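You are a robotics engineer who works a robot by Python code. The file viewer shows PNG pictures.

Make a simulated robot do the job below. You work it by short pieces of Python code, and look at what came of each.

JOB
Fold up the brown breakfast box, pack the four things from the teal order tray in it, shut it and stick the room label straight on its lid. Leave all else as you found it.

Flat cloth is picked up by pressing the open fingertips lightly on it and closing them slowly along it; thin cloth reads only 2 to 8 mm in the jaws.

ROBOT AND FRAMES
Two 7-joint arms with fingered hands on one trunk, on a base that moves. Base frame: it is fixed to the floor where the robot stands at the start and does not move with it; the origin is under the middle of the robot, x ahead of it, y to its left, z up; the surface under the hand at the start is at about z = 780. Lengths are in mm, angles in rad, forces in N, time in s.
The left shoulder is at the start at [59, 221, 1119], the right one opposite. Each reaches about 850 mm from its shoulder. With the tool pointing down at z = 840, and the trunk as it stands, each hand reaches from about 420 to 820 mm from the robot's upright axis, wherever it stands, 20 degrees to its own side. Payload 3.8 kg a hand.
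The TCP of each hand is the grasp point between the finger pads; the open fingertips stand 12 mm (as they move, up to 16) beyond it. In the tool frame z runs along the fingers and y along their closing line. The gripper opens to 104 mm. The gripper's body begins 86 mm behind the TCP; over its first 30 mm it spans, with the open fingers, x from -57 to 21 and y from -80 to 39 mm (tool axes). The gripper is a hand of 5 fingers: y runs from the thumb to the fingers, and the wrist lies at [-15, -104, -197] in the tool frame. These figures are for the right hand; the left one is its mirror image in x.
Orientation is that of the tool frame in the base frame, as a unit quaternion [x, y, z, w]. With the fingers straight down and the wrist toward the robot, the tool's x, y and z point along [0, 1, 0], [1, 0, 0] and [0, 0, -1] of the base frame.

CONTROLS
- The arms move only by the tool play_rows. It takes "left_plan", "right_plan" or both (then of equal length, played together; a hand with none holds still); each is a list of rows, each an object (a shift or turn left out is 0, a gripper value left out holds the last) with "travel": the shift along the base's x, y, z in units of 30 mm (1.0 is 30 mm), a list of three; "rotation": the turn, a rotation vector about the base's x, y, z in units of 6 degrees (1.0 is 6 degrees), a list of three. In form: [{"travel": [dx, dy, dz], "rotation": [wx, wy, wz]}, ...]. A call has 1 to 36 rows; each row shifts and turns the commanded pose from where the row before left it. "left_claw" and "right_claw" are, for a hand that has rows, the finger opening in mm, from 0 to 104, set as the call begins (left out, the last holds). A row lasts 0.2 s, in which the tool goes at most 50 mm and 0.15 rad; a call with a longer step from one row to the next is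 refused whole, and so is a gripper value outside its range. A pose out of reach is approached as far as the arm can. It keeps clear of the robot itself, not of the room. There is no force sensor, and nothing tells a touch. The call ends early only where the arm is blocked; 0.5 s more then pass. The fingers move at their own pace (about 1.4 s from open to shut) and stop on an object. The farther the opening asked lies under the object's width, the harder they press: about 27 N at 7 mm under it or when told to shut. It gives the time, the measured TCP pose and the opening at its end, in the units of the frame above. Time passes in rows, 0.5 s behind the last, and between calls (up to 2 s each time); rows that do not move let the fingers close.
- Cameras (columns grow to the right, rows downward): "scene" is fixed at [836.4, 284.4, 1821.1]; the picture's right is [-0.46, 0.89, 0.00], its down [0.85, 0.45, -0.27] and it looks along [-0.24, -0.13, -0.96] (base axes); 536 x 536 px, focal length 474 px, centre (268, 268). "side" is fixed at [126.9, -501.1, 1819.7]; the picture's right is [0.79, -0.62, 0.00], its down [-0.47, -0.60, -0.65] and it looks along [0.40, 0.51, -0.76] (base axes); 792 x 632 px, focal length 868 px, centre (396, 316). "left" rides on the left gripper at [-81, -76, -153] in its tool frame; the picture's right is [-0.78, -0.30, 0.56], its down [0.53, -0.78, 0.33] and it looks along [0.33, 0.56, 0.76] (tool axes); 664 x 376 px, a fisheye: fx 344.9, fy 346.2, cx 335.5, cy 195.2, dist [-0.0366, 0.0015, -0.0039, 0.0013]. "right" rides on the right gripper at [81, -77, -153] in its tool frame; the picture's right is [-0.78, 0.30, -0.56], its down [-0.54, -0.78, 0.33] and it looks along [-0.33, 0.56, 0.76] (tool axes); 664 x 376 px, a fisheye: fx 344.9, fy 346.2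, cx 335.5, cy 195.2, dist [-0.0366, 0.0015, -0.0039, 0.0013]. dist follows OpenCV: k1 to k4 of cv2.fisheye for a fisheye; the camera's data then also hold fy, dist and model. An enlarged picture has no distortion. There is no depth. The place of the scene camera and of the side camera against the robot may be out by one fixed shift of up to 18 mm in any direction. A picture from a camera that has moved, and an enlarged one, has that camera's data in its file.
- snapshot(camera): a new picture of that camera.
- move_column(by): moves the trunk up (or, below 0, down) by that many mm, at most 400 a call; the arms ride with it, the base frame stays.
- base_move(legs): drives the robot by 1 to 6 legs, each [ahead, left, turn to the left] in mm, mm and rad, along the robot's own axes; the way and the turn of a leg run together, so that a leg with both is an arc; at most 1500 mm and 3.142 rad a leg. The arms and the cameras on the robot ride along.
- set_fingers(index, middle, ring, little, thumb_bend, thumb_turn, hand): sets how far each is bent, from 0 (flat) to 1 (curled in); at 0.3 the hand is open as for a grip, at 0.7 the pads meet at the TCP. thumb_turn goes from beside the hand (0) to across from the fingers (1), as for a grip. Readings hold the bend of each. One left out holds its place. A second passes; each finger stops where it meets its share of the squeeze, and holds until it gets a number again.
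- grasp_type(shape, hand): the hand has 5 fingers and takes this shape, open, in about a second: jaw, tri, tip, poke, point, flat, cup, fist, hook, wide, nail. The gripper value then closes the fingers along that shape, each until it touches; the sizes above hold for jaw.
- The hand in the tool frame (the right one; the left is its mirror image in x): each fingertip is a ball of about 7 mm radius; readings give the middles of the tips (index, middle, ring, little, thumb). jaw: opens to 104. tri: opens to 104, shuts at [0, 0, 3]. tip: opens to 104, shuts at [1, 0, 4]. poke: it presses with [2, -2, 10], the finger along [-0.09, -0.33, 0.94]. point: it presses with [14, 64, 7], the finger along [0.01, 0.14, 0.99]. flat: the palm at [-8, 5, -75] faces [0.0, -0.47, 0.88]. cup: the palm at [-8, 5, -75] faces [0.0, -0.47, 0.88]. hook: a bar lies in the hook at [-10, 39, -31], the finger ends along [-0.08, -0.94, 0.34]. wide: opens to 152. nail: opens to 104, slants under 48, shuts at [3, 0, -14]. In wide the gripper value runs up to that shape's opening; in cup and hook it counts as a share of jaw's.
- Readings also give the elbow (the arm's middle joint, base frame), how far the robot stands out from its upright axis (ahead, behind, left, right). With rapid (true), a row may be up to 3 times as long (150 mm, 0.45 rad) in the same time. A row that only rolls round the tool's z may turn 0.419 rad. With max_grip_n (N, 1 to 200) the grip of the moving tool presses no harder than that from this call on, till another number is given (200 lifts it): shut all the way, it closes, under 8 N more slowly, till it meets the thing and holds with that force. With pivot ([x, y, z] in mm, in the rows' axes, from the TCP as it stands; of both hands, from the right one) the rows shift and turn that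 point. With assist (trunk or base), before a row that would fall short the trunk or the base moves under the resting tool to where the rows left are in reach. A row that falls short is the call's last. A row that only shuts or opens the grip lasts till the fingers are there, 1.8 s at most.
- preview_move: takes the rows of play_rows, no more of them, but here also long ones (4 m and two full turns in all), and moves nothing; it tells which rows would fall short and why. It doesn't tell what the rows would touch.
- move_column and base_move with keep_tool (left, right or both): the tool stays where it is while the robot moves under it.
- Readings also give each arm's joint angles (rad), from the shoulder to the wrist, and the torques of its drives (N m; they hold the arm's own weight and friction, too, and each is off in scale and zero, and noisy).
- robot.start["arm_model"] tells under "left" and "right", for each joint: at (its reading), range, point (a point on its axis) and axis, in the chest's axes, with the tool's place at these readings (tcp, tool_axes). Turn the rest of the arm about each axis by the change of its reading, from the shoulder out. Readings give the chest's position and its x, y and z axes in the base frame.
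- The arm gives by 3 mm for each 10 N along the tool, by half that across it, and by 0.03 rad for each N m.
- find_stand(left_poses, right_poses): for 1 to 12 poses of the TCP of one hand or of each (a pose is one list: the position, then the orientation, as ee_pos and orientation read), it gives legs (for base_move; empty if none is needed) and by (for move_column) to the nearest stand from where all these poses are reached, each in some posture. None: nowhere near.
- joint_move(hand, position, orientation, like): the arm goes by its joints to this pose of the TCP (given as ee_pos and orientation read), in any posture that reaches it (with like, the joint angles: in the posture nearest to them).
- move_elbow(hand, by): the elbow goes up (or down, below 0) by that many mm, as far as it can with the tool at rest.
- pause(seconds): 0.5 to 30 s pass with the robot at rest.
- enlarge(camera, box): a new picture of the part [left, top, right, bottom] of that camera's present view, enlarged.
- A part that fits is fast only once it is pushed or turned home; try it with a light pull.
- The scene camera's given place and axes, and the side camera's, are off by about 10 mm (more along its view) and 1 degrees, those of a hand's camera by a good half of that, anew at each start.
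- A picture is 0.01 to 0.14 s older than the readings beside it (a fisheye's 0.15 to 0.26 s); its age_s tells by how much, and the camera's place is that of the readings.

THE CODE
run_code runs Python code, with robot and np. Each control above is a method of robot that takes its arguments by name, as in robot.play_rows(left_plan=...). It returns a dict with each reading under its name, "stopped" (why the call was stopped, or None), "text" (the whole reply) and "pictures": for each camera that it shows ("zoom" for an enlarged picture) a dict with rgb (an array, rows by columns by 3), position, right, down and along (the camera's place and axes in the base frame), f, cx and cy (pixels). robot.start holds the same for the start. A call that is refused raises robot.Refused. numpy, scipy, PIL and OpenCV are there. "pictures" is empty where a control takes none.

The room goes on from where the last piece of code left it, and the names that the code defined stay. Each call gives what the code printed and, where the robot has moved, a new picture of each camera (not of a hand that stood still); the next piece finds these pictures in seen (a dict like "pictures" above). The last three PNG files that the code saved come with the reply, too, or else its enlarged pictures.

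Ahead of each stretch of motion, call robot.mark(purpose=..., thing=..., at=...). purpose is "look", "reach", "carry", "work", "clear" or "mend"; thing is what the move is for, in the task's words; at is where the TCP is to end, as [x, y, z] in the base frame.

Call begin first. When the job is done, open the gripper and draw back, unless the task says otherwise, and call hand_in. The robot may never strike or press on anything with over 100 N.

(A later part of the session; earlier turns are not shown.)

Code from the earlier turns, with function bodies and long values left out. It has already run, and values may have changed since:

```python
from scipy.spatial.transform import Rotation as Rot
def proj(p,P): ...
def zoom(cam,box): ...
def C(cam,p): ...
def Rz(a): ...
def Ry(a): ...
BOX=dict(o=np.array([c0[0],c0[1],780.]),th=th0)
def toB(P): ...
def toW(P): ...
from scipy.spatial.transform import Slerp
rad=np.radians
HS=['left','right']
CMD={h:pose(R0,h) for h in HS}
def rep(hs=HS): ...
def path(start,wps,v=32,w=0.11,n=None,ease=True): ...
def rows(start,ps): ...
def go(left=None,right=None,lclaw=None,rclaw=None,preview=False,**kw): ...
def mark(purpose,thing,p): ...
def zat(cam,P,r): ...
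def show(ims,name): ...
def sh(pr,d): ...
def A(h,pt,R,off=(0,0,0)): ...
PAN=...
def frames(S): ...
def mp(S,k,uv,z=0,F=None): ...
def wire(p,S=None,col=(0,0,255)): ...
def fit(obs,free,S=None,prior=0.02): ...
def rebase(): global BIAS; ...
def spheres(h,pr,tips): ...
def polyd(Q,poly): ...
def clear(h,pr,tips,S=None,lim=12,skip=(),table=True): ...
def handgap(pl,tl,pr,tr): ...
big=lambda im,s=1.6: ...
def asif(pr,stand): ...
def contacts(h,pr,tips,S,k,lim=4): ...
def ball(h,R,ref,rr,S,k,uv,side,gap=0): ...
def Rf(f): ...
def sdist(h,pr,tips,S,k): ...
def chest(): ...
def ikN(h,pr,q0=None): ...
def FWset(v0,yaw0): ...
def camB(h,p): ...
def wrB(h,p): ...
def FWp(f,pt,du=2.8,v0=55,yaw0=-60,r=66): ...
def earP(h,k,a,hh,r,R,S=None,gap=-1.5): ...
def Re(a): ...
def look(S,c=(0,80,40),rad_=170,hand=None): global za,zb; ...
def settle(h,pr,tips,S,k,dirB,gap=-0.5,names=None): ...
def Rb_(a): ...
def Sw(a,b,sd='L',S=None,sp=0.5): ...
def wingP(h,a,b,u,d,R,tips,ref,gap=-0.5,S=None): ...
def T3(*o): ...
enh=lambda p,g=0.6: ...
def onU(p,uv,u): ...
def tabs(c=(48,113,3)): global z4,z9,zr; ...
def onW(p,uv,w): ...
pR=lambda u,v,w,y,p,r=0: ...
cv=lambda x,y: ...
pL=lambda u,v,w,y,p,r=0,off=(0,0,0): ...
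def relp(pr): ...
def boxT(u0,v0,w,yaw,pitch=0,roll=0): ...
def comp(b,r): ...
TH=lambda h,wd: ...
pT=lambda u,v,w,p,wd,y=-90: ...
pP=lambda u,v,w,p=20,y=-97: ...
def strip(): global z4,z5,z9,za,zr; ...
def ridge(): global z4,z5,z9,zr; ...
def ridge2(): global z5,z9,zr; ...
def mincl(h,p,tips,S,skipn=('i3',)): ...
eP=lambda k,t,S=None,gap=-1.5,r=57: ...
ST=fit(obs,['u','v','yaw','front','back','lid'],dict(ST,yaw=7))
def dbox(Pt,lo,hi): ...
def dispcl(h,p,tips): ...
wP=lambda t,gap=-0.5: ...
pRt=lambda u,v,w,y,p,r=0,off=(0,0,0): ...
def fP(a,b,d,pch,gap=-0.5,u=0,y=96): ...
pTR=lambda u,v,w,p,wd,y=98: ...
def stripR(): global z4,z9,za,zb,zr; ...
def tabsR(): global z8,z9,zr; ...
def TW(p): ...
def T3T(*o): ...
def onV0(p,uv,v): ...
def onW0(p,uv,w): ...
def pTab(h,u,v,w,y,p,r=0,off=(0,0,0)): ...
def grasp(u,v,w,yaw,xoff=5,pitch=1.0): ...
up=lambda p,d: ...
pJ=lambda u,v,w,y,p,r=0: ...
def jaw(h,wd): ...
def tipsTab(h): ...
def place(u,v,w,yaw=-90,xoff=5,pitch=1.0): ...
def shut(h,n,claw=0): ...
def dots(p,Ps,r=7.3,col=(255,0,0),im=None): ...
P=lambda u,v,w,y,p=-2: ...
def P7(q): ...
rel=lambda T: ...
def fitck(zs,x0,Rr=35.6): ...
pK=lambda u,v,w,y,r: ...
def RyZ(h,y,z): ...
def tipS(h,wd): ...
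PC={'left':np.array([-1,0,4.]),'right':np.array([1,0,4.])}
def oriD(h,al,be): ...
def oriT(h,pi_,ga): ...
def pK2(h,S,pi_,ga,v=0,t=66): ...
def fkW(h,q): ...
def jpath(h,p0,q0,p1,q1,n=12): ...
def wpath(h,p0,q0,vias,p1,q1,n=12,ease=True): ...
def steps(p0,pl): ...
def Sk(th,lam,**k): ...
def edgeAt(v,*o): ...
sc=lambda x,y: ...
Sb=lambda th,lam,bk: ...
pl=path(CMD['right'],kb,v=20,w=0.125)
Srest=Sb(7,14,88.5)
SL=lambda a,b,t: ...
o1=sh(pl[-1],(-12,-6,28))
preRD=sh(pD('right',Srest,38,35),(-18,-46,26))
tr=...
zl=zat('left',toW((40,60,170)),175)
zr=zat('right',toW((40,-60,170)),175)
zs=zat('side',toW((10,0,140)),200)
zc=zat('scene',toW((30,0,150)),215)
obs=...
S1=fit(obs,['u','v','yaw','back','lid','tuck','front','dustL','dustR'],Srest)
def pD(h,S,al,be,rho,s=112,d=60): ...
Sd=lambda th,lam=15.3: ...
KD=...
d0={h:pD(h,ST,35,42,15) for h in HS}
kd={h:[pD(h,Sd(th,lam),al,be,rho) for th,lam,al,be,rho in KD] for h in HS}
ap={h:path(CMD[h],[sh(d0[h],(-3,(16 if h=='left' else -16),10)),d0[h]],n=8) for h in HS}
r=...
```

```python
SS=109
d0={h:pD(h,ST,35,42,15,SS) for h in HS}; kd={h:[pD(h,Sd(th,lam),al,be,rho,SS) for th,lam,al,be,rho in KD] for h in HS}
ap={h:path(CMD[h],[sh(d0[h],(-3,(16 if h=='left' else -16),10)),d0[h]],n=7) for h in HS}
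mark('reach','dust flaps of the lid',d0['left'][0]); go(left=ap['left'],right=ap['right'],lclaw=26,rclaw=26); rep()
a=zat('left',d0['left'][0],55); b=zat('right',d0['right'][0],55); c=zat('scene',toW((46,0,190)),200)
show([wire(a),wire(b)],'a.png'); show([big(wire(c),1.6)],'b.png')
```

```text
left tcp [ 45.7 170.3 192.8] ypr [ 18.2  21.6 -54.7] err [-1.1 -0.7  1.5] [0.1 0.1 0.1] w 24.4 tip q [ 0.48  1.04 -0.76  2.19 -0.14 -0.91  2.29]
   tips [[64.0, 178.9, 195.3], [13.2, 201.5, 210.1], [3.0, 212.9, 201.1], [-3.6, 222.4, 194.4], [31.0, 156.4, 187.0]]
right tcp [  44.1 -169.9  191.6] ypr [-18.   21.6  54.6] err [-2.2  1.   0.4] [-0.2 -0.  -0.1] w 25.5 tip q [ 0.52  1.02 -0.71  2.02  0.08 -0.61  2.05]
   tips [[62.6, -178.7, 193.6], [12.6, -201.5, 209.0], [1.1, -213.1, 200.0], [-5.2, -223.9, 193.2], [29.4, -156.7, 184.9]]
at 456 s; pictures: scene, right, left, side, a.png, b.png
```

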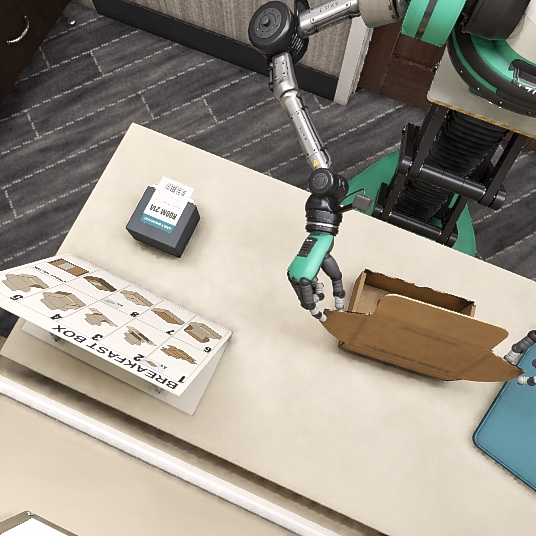

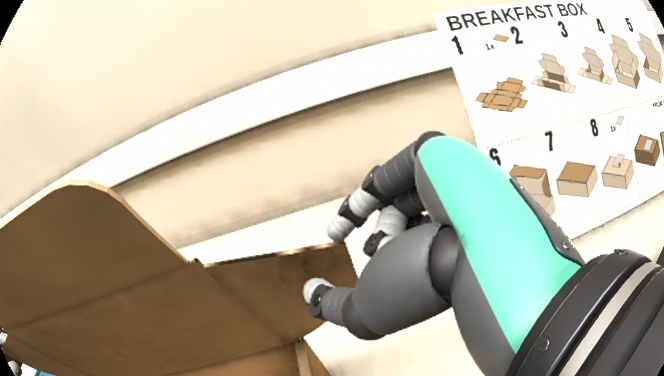

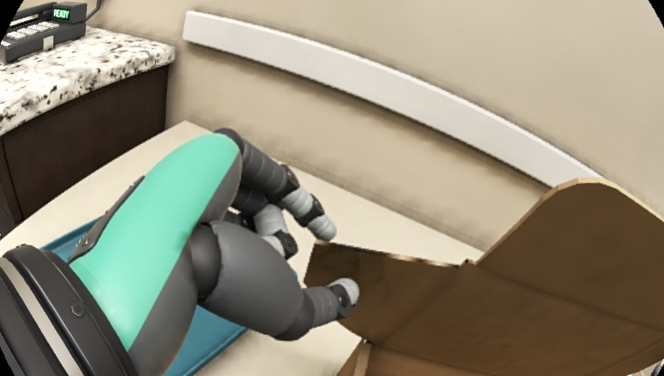

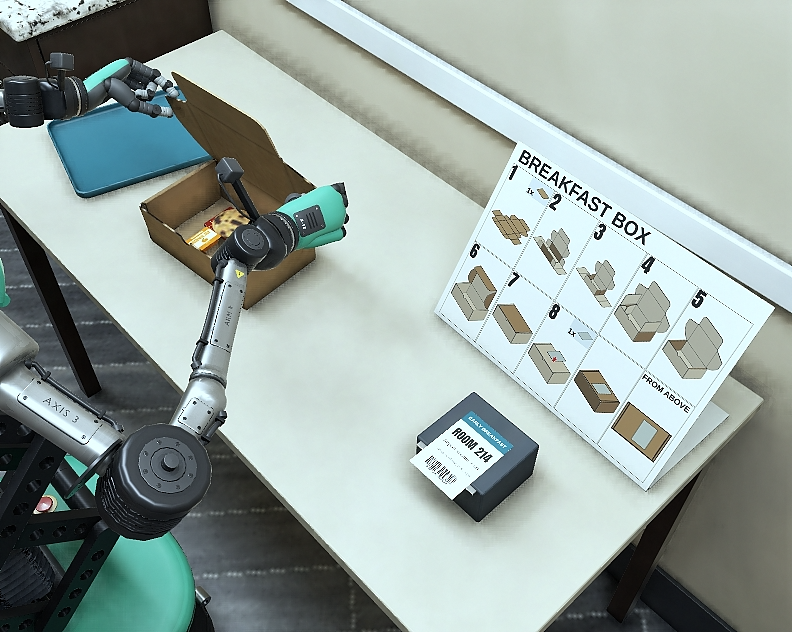

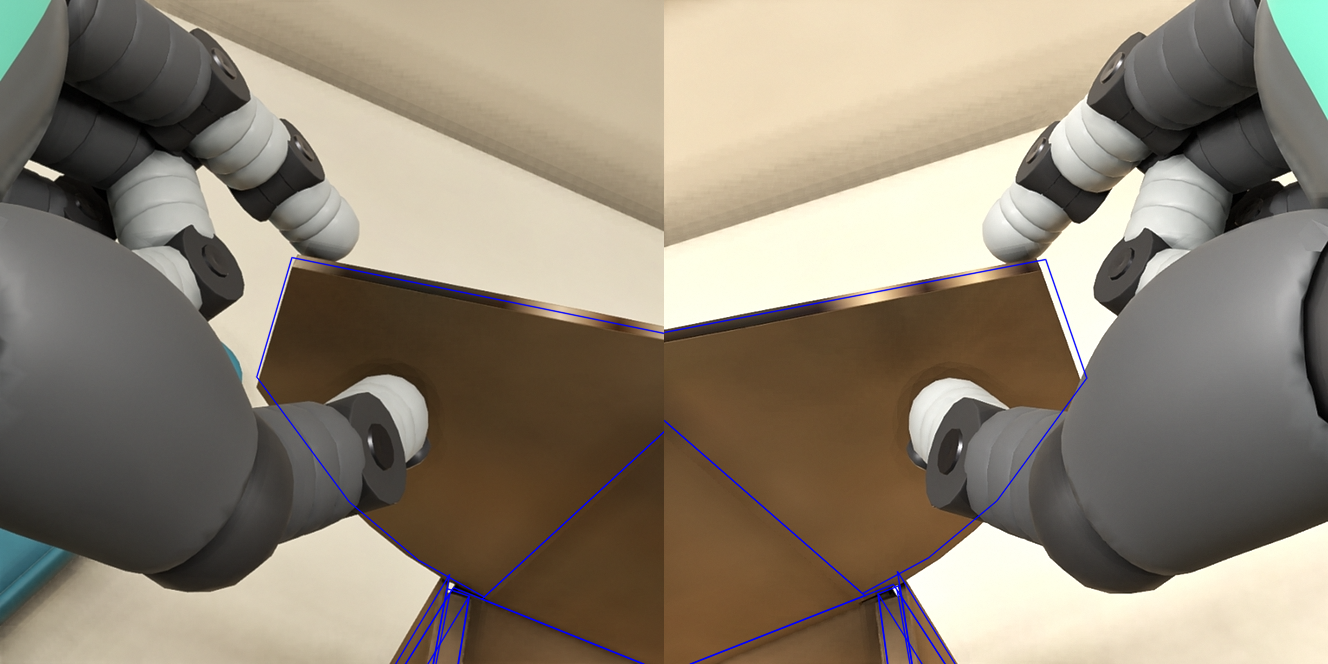

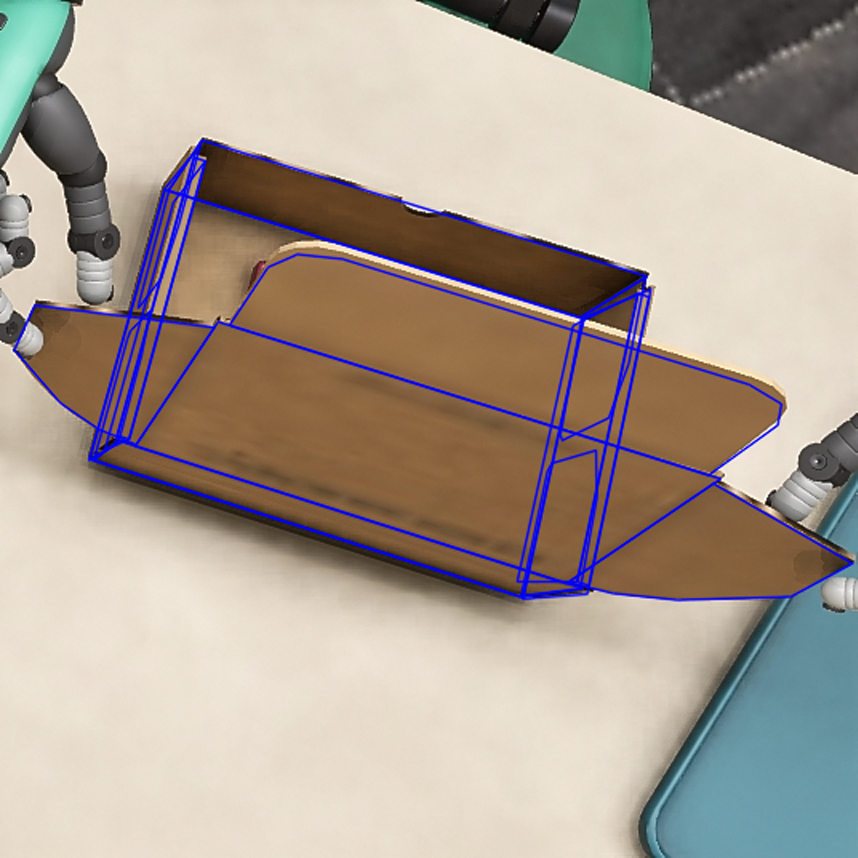

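```python
pp={h:[d0[h],d0[h]]+path(d0[h],kd[h][:3],n=9) for h in HS}
print(steps(d0['left'],pp['left']))
mark('work','dust flaps of the lid',kd['left'][2][0]); go(left=pp['left'],right=pp['right'],lclaw=0,rclaw=0,max_grip_n=22); rep()
def views(S,c=(10,0,140)):
    global zl,zr,zs,zc
    zl=zat('left',toW((c[0],30,c[2])),150); zr=zat('right',toW((c[0],-30,c[2])),150); zs=zat('side',toW(c),170); zc=zat('scene',toW(c),190)
    show([wire(zl,S),wire(zr,S)],'b.png'); show([wire(zs,S),big(wire(zc,S),632/536)],'c.png')
views(Sd(45))
```

```text
(np.float64(15.0), 0.067)
left tcp [  2.3 155.5 180.1] ypr [ 53.5  11.  -58.3] err [-0.6  3.3  0.6] [ 0.1 -0.2  0.4] w 0.1 tip q [ 0.42  0.67 -0.84  2.24 -0.48 -1.56  2.4 ]
   tips [[8.1, 157.2, 180.3], [-48.6, 175.1, 201.5], [-62.1, 182.1, 192.4], [-71.5, 186.1, 184.7], [-0.2, 148.9, 178.3]]
right tcp [   2.1 -153.8  180.6] ypr [-52.9  11.5  58.2] err [-0.8 -1.7  1.1] [-0.3 -0.4 -0.2] w 0.5 tip q [ 0.35  0.73 -0.68  2.21 -0.34 -1.26  2.28]
   tips [[7.4, -155.5, 180.7], [-49.1, -174.6, 204.4], [-61.5, -180.3, 192.1], [-71.0, -186.0, 185.5], [-0.4, -147.4, 179.6]]
at 459 s; pictures: scene, right, left, side, b.png, c.png
```

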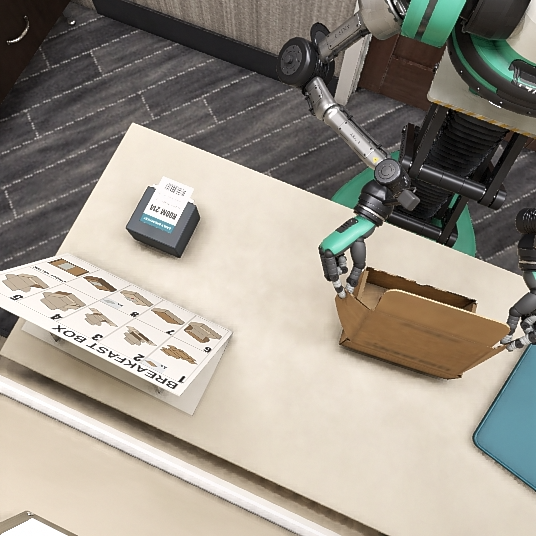

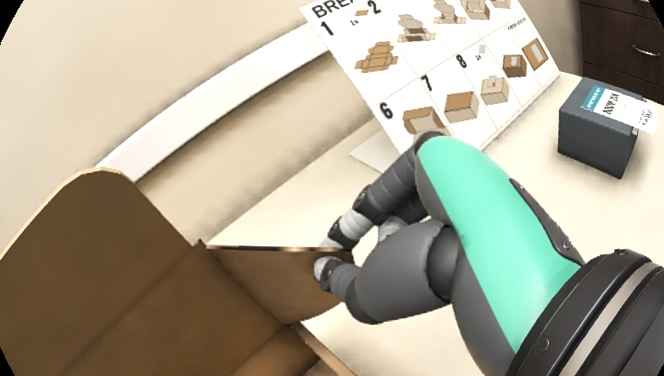

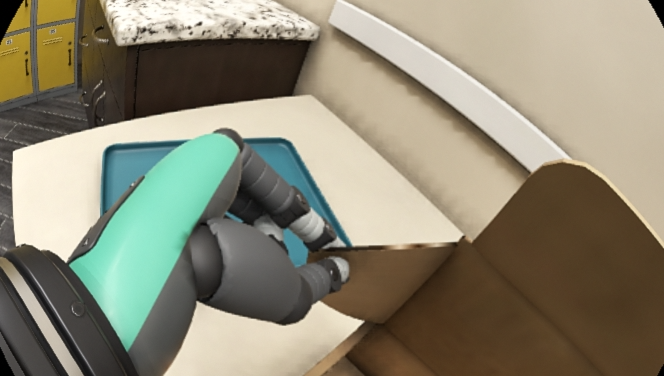

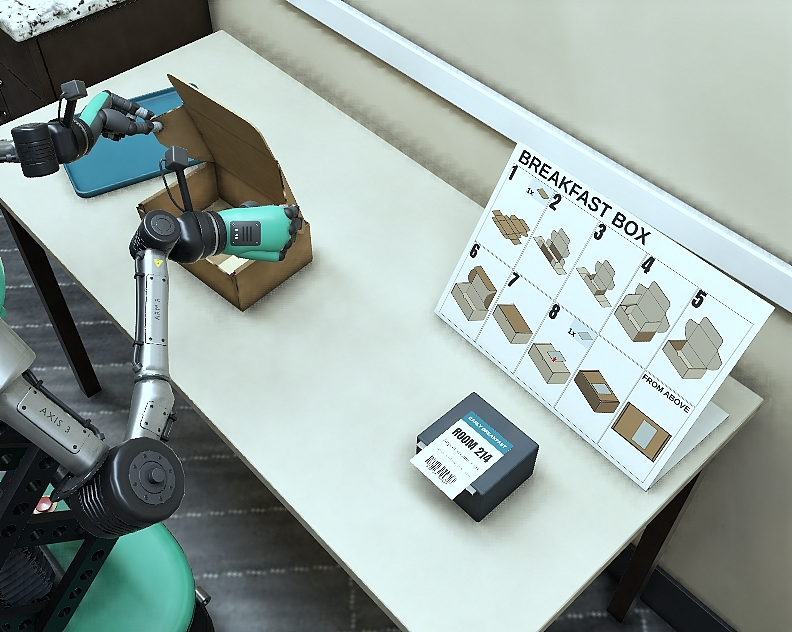

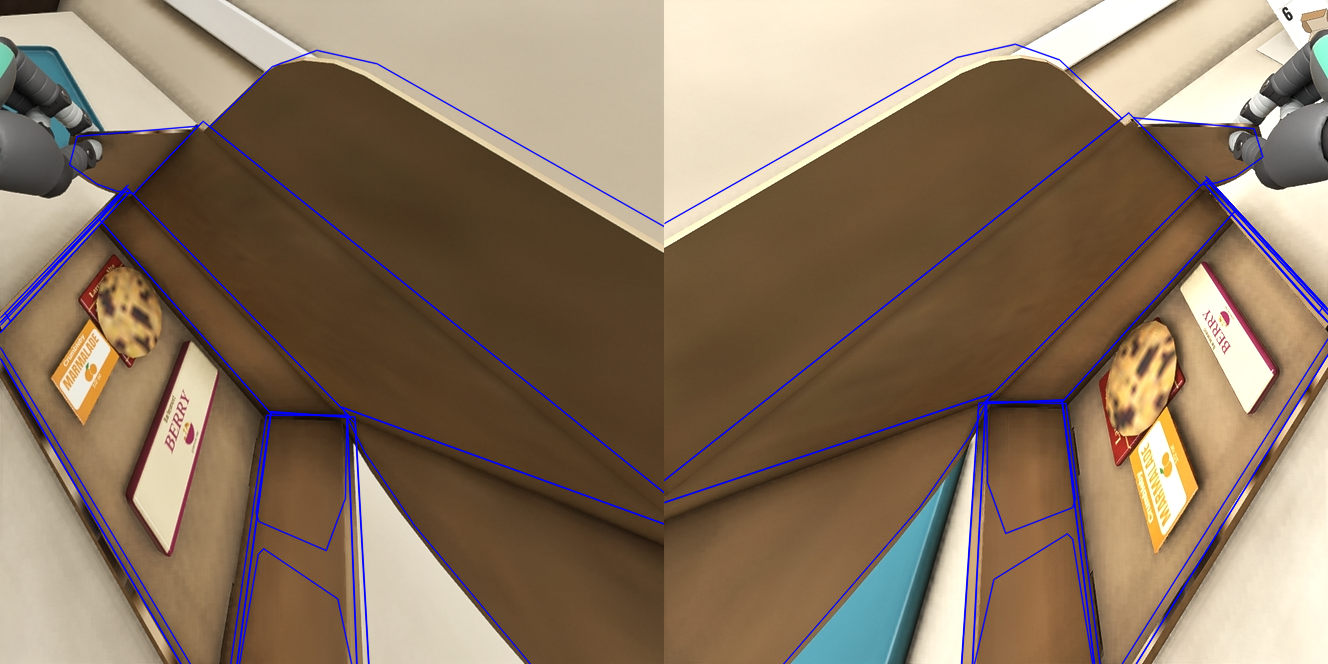

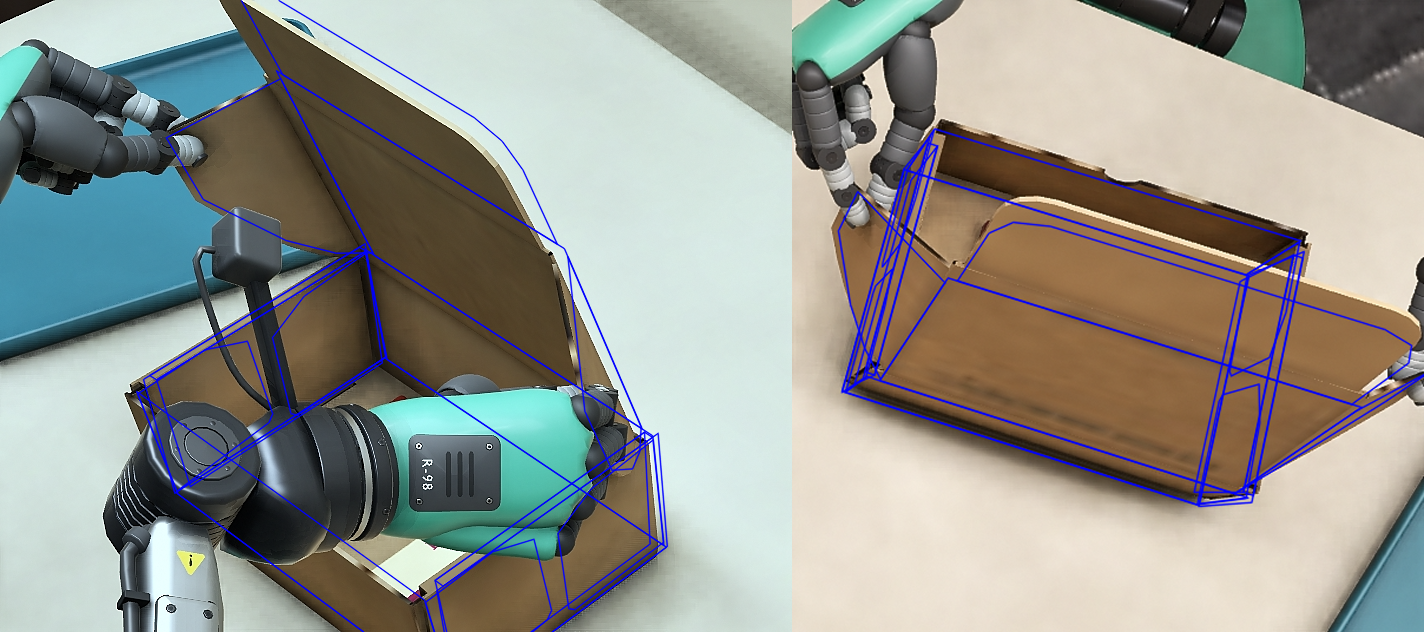

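```python
pp={h:path(CMD[h],[sh(kd[h][3],(-1,0,1.5)),sh(kd[h][4],(-2,0,1.5))],n=8) for h in HS}
mark('work','dust flaps of the lid',kd['left'][4][0]); go(left=pp['left'],right=pp['right']); rep()
views(dict(Sd(95,16.5),u=-3))
```

```text
left tcp [-16.9 105.5 176.4] ypr [ 55.6   9.3 -56.7] err [-1.6  5.2 -0.2] [ 0.3 -0.4  1. ] w 0.1 tip q [ 0.47  0.5  -0.95  2.2  -0.56 -1.7   2.35]
   tips [[-11.4, 106.3, 175.9], [-67.3, 124.5, 199.4], [-81.2, 131.4, 190.7], [-90.9, 135.3, 183.3], [-17.5, 95.1, 178.7]]
right tcp [ -17.  -106.   177.4] ypr [-55.4   9.5  56.3] err [-1.6 -5.6  0.8] [-0.6 -0.2 -1. ] w 0.6 tip q [ 0.38  0.59 -0.79  2.23 -0.42 -1.42  2.24]
   tips [[-12.9, -106.4, 176.9], [-67.5, -126.0, 203.2], [-80.4, -131.5, 191.4], [-90.2, -137.2, 185.2], [-17.0, -94.6, 178.9]]
at 462 s; pictures: scene, right, left, side, b.png, c.png
```

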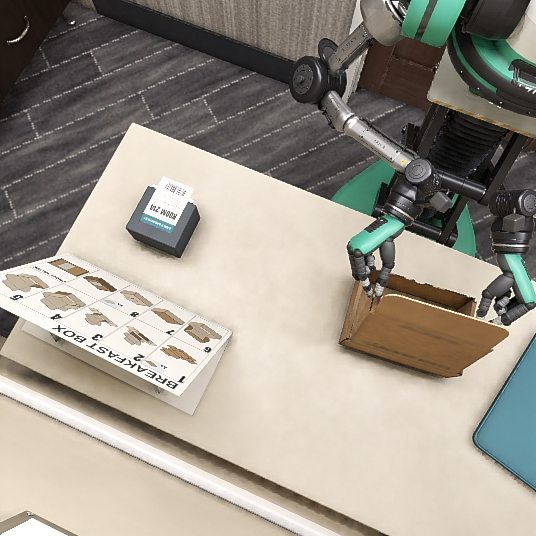

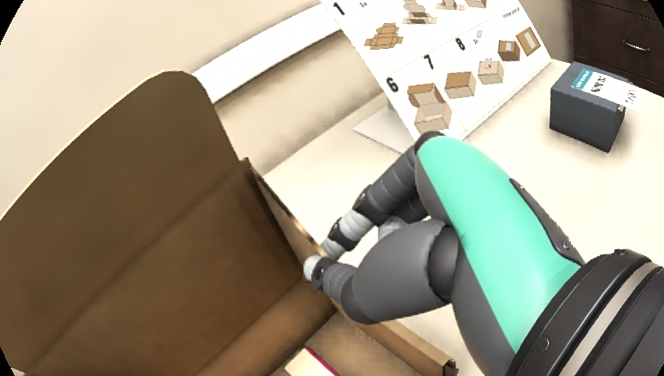

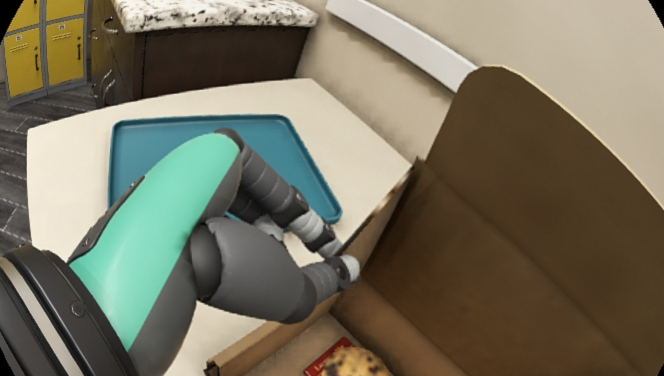

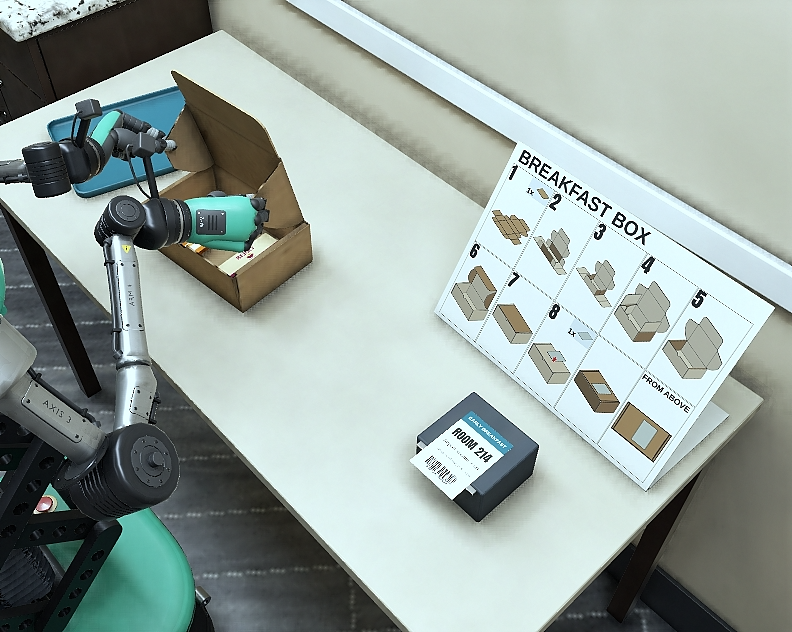

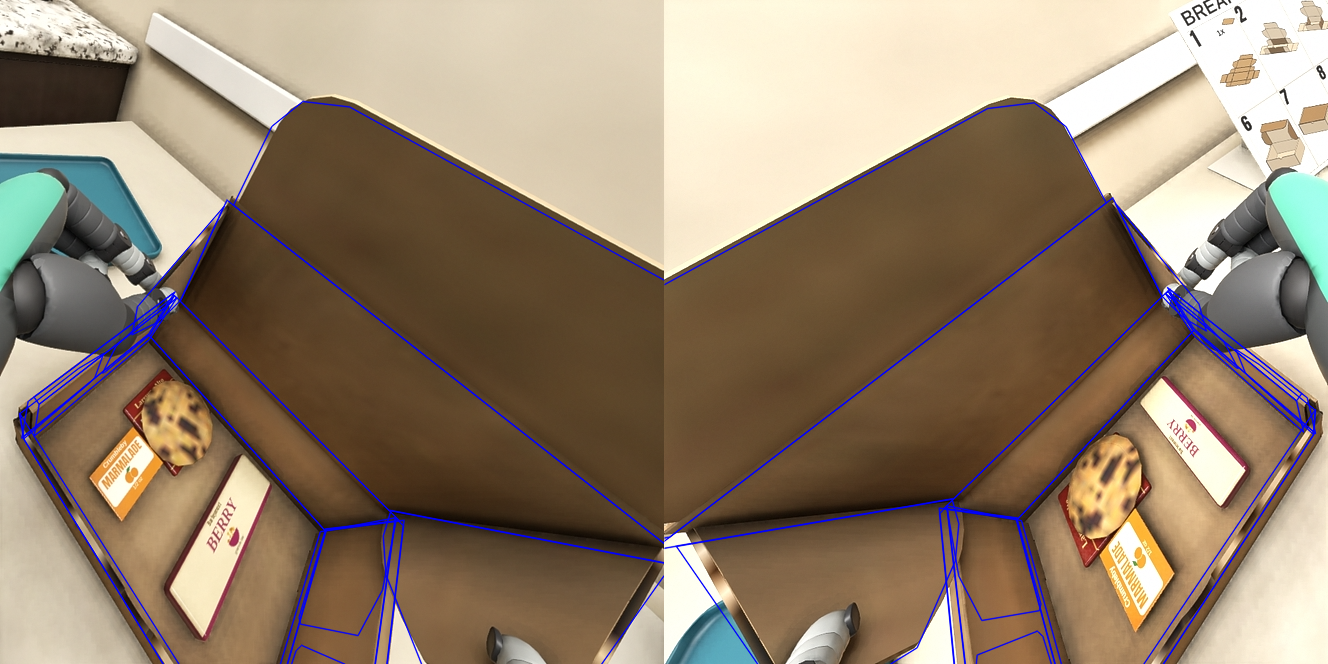

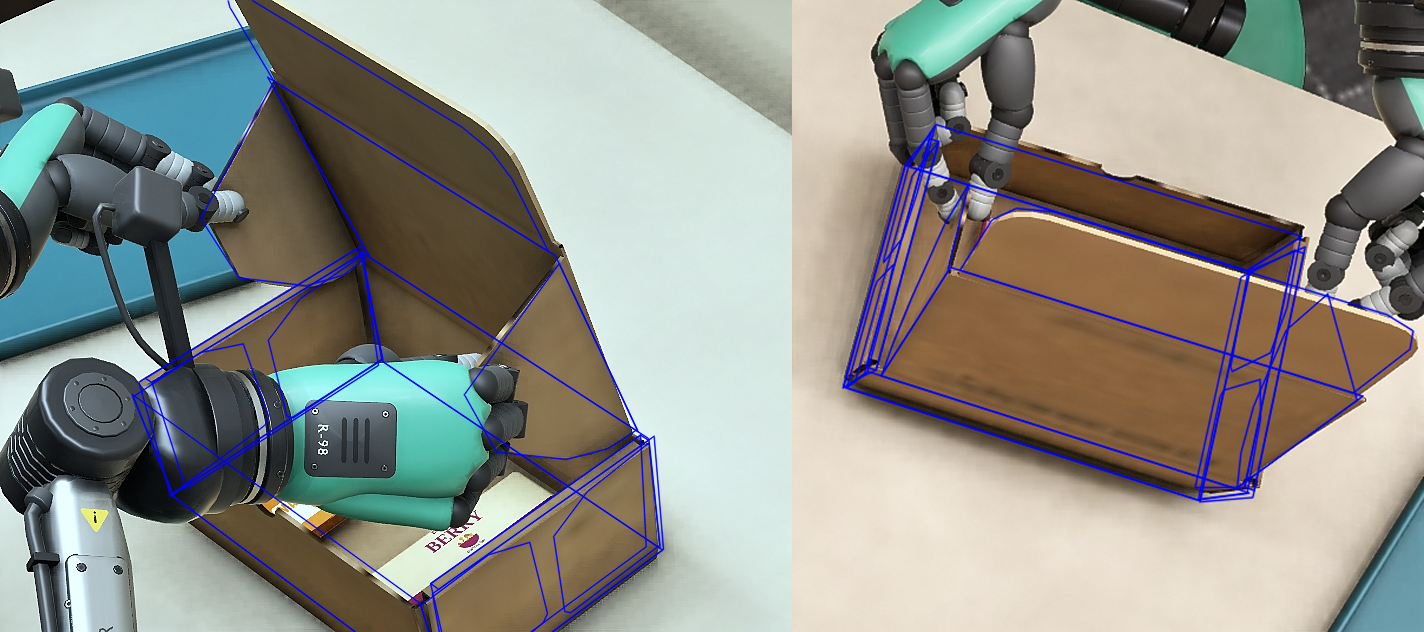

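```python
a=zat('left',toW((50,-110,95)),45); b=zat('right',toW((50,110,95)),45); c=zat('side',toW((45,-110,95)),50)
show([a,b],'a.png'); show([c],'b.png')
```

```text
Traceback (most recent call last):
  File "code277", line 1, in <module>
    a=zat('left',toW((50,-110,95)),45); b=zat('right',toW((50,110,95)),45); c=zat('side',toW((45,-110,95)),50)
  File "code22", line 7, in zat
    return C(cam,zoom(cam,b))
                 ~~~~^^^^^^^
  File "code5", line 2, in zoom
    def zoom(cam,box): return robot.enlarge(camera=cam,box=[int(b) for b in box])['pictures']['zoom']
                              ~~~~~~~~~~~~~^^^^^^^^^^^^^^^^^^^^^^^^^^^^^^^^^^^^^^
Refused: 386 is not a number from 0 to 376
at 462 s; pictures: none, as the robot has not moved
```

```python
def zany(cam,P,r):
    "zoom that also works for points a little outside the frame"
    p_=C(cam,robot.snapshot(camera=cam)['pictures'][cam]); c=proj(p_,P); rp=r*p_['f']/np.linalg.norm(np.asarray(P)-p_['position'])
    cx=np.clip(c[0],5,659); cy=np.clip(c[1],5,371); rp=rp+np.hypot(c[0]-cx,c[1]-cy)
    if min(cx,664-cx)>=min(cy,376-cy): hw=min(rp,cx,664-cx); hh=min(rp,cy,376-cy)
    else: hw=min(rp,cx,664-cx); hh=min(rp,cy,376-cy)
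    return C(cam,zoom(cam,[cx-hw,cy-hh,cx+hw,cy+hh]))
a=zany('left',toW((45,-110,95)),50); b=zany('right',toW((45,110,95)),50); c=zat('side',toW((45,-110,95)),50)
show([a,b],'a.png'); show([c],'b.png')
```

```text
at 462 s; pictures: a.png, b.png
```

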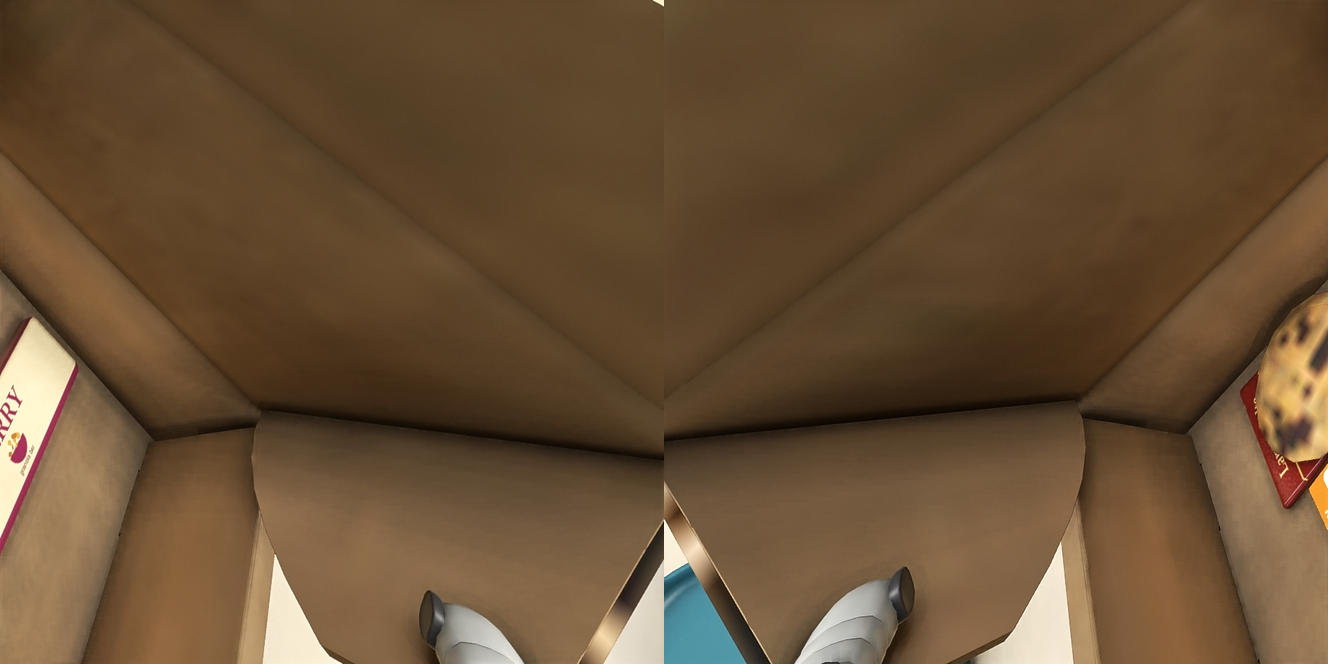

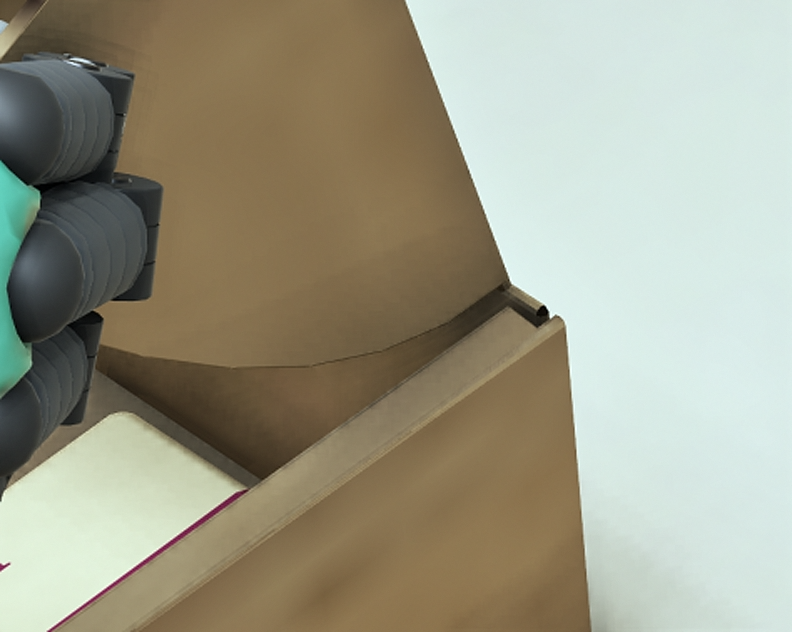

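```python
KD2=[(98.5,27,62,42,14),(98,39,62,42,18),(97,51.5,62,42,21)]
k2={h:[sh(pD(h,Sd(th,lam),al,be,rho,SS),(-3,0,0)) for th,lam,al,be,rho in KD2] for h in HS}
for h in HS: print(toB(k2[h][-1][0]).round(0),clear(h,k2[h][-1],tipS(h,2),dict(Sd(95,51),u=-3),lim=16))
pp={h:path(CMD[h],k2[h],n=9) for h in HS}
r=robot.preview_move(left_plan=rows(CMD['left'],pp['left']),right_plan=rows(CMD['right'],pp['right'])); print(r['text'][:30])
if 'every row' in r['text']:
    mark('work','lid',k2['left'][-1][0]); go(left=pp['left'],right=pp['right']); rep()
    views(dict(Sd(95,50),u=-3),(0,0,120))
```

```text
[-53. 102. 106.] {'dustL:i3': -3, 'dustL:t3': 0, 'dustL:i2': 6, 'dustL:t2': 7, 'sideL:r2': 12, 'sideL:r1': 12, 'front:l1': 13, 'front:r2': 13, 'efL:l1': 13, 'stripL:r1': 13, 'stripL:i3': 13, 'inL:i3': 13, 'front:l2': 14, 'front:r1': 14, 'efL:l2': 14, 'efL:r2': 14, 'stripL:r2': 14, 'efL:r1': 15, 'sideL:i3': 15}
[ -53. -102.  106.] {'dustR:i3': -3, 'dustR:t3': 0, 'dustR:i2': 6, 'dustR:t2': 7, 'sideR:r2': 12, 'sideR:r1': 12, 'front:l1': 13, 'front:r2': 13, 'efR:l1': 13, 'stripR:r1': 13, 'stripR:i3': 13, 'inR:i3': 13, 'front:l2': 14, 'front:r1': 14, 'efR:l2': 14, 'efR:r2': 14, 'stripR:r2': 14, 'efR:r1': 15, 'sideR:i3': 15}
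every row is in reach
left fin
left tcp [-55.8 104.  109.7] ypr [ 42.7  24.1 -65.3] err [-2.7  1.6  3.5] [ 0.  -0.5  1.1] w 0.1 tip q [ 0.32  0.56 -1.13  2.07 -0.93 -1.58  2.7 ]
   tips [[-50.4, 105.6, 109.7], [-109.6, 123.0, 122.6], [-121.6, 129.8, 111.4], [-129.7, 133.7, 102.2], [-56.0, 94.7, 109.6]]
right tcp [ -55.1 -105.5  109.7] ypr [-42.5  24.   65.5] err [-2.1 -3.1  3.5] [ 0.3 -0.5 -0.8] w 0.5 tip q [ 0.16  0.66 -0.9   2.12 -0.89 -1.21  2.65]
   tips [[-51.0, -105.9, 110.0], [-109.7, -125.9, 124.7], [-120.0, -131.3, 110.6], [-128.4, -136.9, 102.4], [-56.6, -93.9, 108.5]]
at 464 s; pictures: scene, right, left, side, b.png, c.png
```

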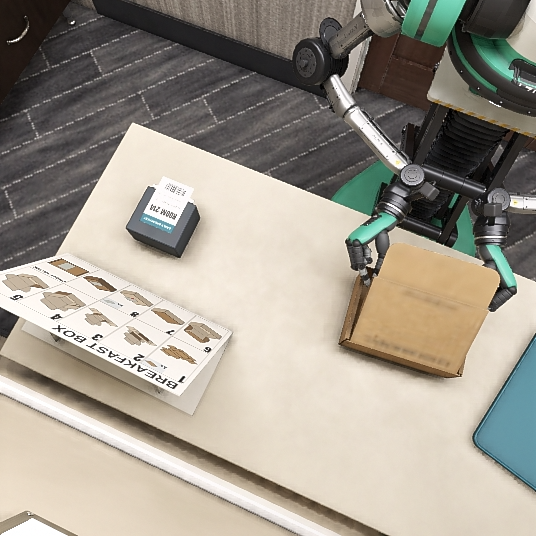

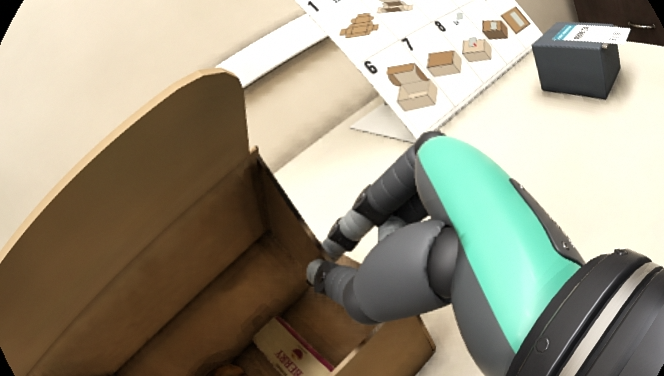

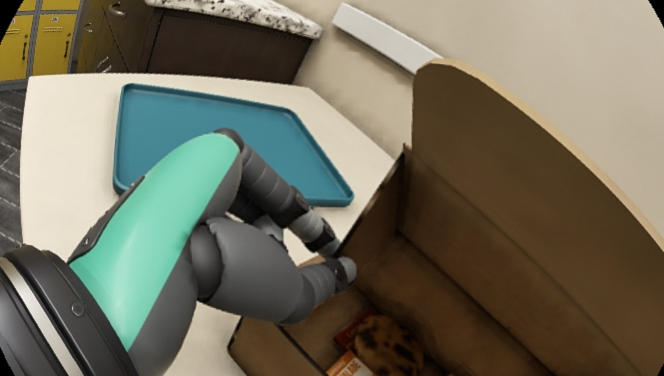

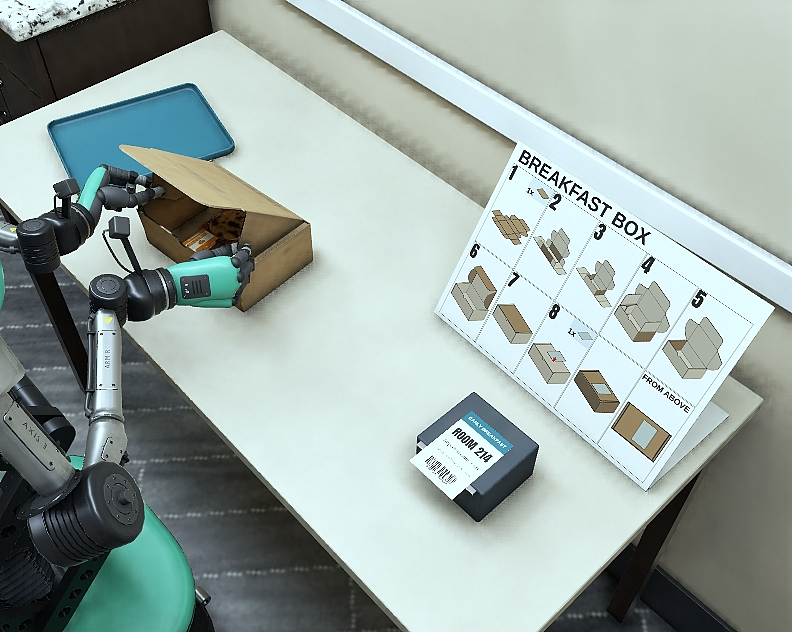

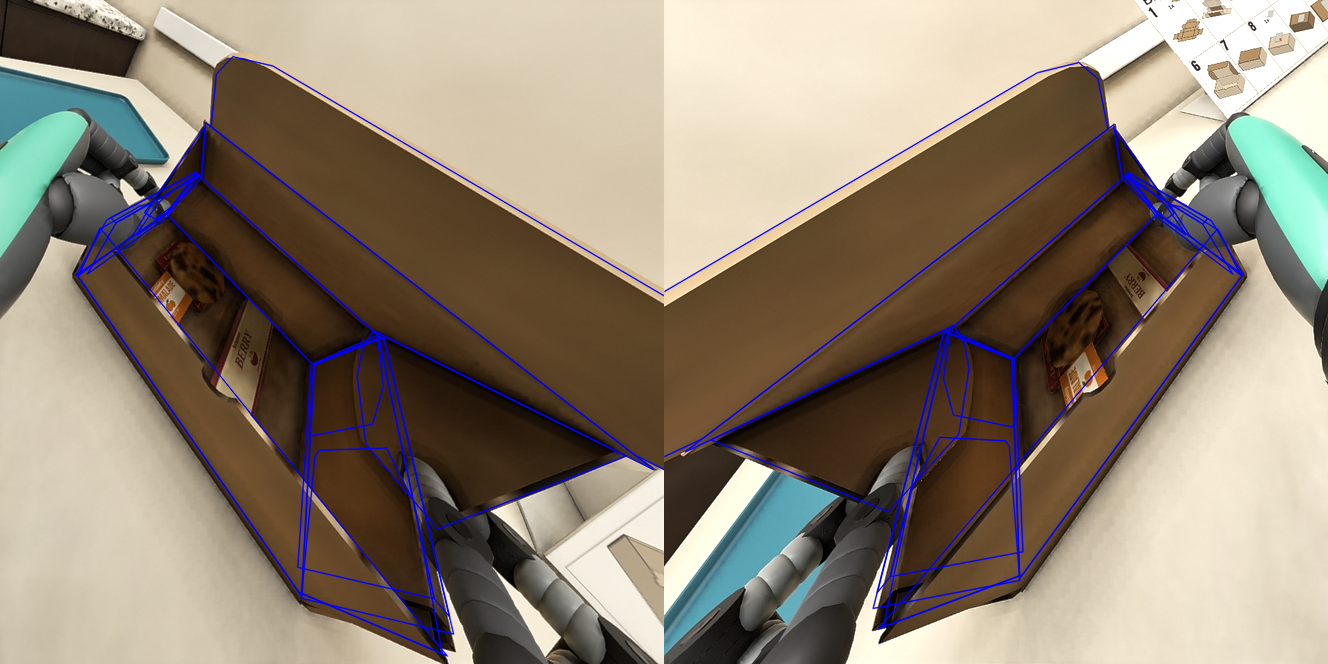

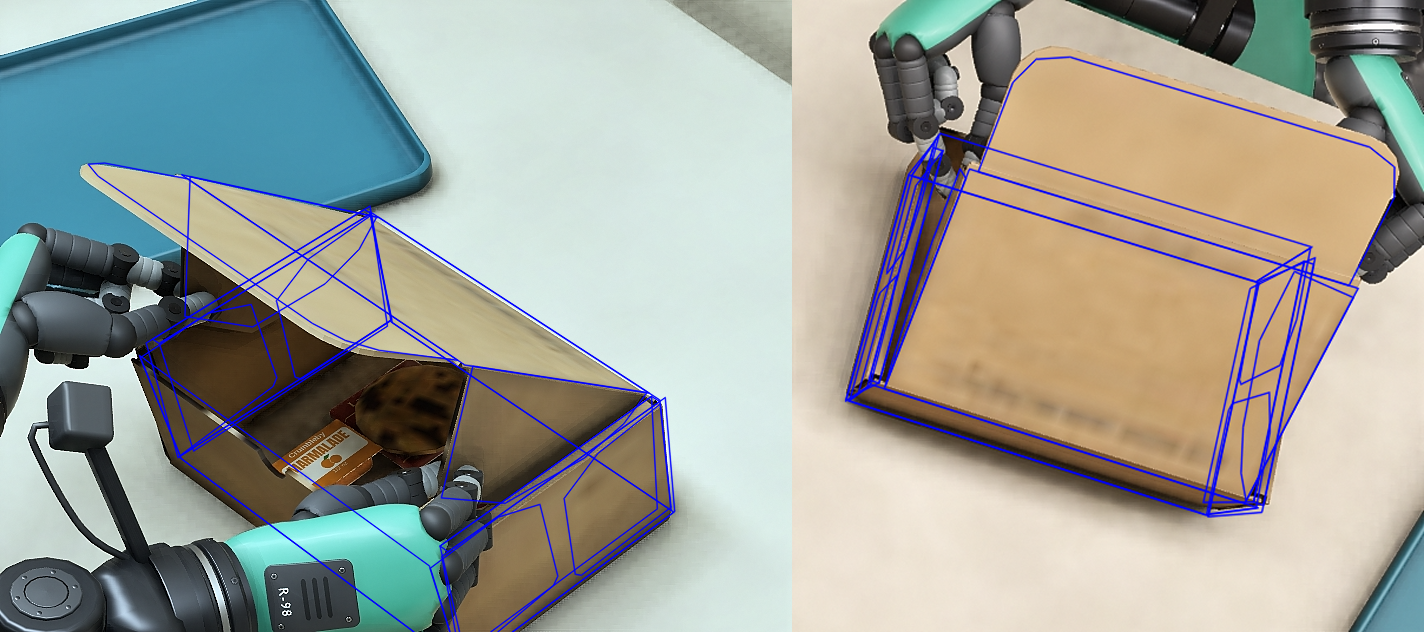

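```python
ST.update(u=-4,back=91.5,lid=49.5,dustL=92,dustR=92,tuck=3); rebase()
Sc=lambda lam,th: dict(ST,lid=lam+90-ST['back'],tuck=th,dustL=89,dustR=89)
rng=np.random.default_rng(1)
R0=Rz(BOX['th']).T@CMD['right'][1]
def mind(h,pr,tips,S,skipn=()):
    P_,R_,N=spheres(h,pr,tips); F=frames(S); m=99; keep=~np.isin(N,skipn)
    for k_ in ('back','lid','tuck','sideR','sideL','dustR','dustL','front'):
        R,t=F[k_]; Q=(P_[keep]-t)@R; m=min(m,(np.hypot(polyd(Q[:,:2],PAN[k_][3]),Q[:,2])-R_[keep]-0.8).min())
    return min(m,(P_[:,2]-R_).min()-10)
res=[]
for wd in (4,):
  T_=tipS('right',wd)
  for vv in (-45,):
    for i in range(2500):
        Rr=Rot.from_rotvec(rng.normal(size=3)*0.75).as_matrix()@R0
        pr=A('right',(77.5-2+0.8+7.5,vv,72),Rr,T_[0])
        if (Rr[:,2]@[1,0,0])>0.35: continue
        m=mind('right',pr,T_,Sc(36,5),('i3','t3')); mt=mind('right',pr,T_,Sc(36,5),tuple(n for n in set(spheres('right',pr,T_)[2]) if n not in('i3','t3')))
        if m>6 and mt>-1.5: res.append((Rot.from_matrix(Rr@R0.T).magnitude(),m,mt,Rr,pr))
res.sort(key=lambda x:x[0]); print(len(res))
for r_ in res[:14]: print(round(np.degrees(r_[0])),round(r_[1],1),round(r_[2],1),'y',r_[3][:,1].round(2),'z',r_[3][:,2].round(2),ikN('right',r_[4]))
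```

```text
10
97 7.2 -1.2 y [ 0.04 -0.99 -0.1 ] z [-0.44  0.08 -0.89] (array([ 1.23, -0.32, -0.57,  0.4 , -0.06, -2.01,  1.68]), np.float64(68.8), np.float64(4.1), array([-232.,  -91.,  320.]))
110 9.5 -0.9 y [ 0.03 -1.    0.02] z [-0.63 -0.03 -0.78] (array([ 1.18, -0.33, -0.52,  0.43, -0.23, -2.01,  1.58]), np.float64(82.7), np.float64(15.2), array([-238.,  -89.,  306.]))
111 6.7 0.1 y [-0.2  -0.81 -0.55] z [-0.55  0.56 -0.62] (array([ 1.45, -0.2 , -0.84,  0.07,  0.72, -1.9 ,  1.55]), np.float64(88.7), np.float64(9.1), array([-212., -121.,  371.]))
114 6.7 0.1 y [-0.24 -0.87  0.44] z [-0.56 -0.25 -0.79] (array([ 1.17, -0.39, -0.15,  0.33, -0.68, -2.01,  2.  ]), np.float64(108.2), np.float64(23.3), array([-239.,  -82.,  308.]))
118 10.5 -0.8 y [ 0.02 -1.    0.07] z [-0.72 -0.06 -0.69] (array([ 1.15, -0.33, -0.5 ,  0.44, -0.3 , -2.01,  1.51]), np.float64(90.5), np.float64(21.7), array([-240.,  -88.,  300.]))
124 6.1 0.1 y [-0.41 -0.64  0.65] z [-0.62 -0.33 -0.71] (array([ 1.33, -0.4 ,  0.1 ,  0.06, -0.78, -1.94,  2.39]), np.float64(106.6), np.float64(38.5), array([-224.,  -89.,  351.]))
127 6.5 0.1 y [-0.3  -0.47 -0.83] z [-0.65  0.74 -0.19] (array([ 1.33,  0.09, -0.97,  0.42,  1.3 , -2.01,  1.47]), np.float64(107.7), np.float64(12.6), array([-218., -201.,  329.]))
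130 12.0 0.1 y [ 0.04 -0.02 -1.  ] z [-0.88  0.48 -0.05] (array([ 1.39, -0.01, -1.15,  0.16,  1.55, -1.94,  0.68]), np.float64(127.9), np.float64(10.2), array([-212., -169.,  344.]))
130 10.7 -0.3 y [ 0.09  0.37 -0.92] z [-0.82  0.55  0.14] (array([ 1.36,  0.01, -1.02,  0.03,  1.73, -1.97,  0.46]), np.float64(136.5), np.float64(8.2), array([-214., -178.,  338.]))
141 9.3 0.1 y [-0.32 -0.95 -0.01] z [-0.87  0.3  -0.39] (array([ 1.37, -0.31, -0.56,  0.03,  0.11, -1.89,  1.61]), np.float64(110.2), np.float64(40.7), array([-221.,  -94.,  356.]))
at 464 s; pictures: none, as the robot has not moved
```

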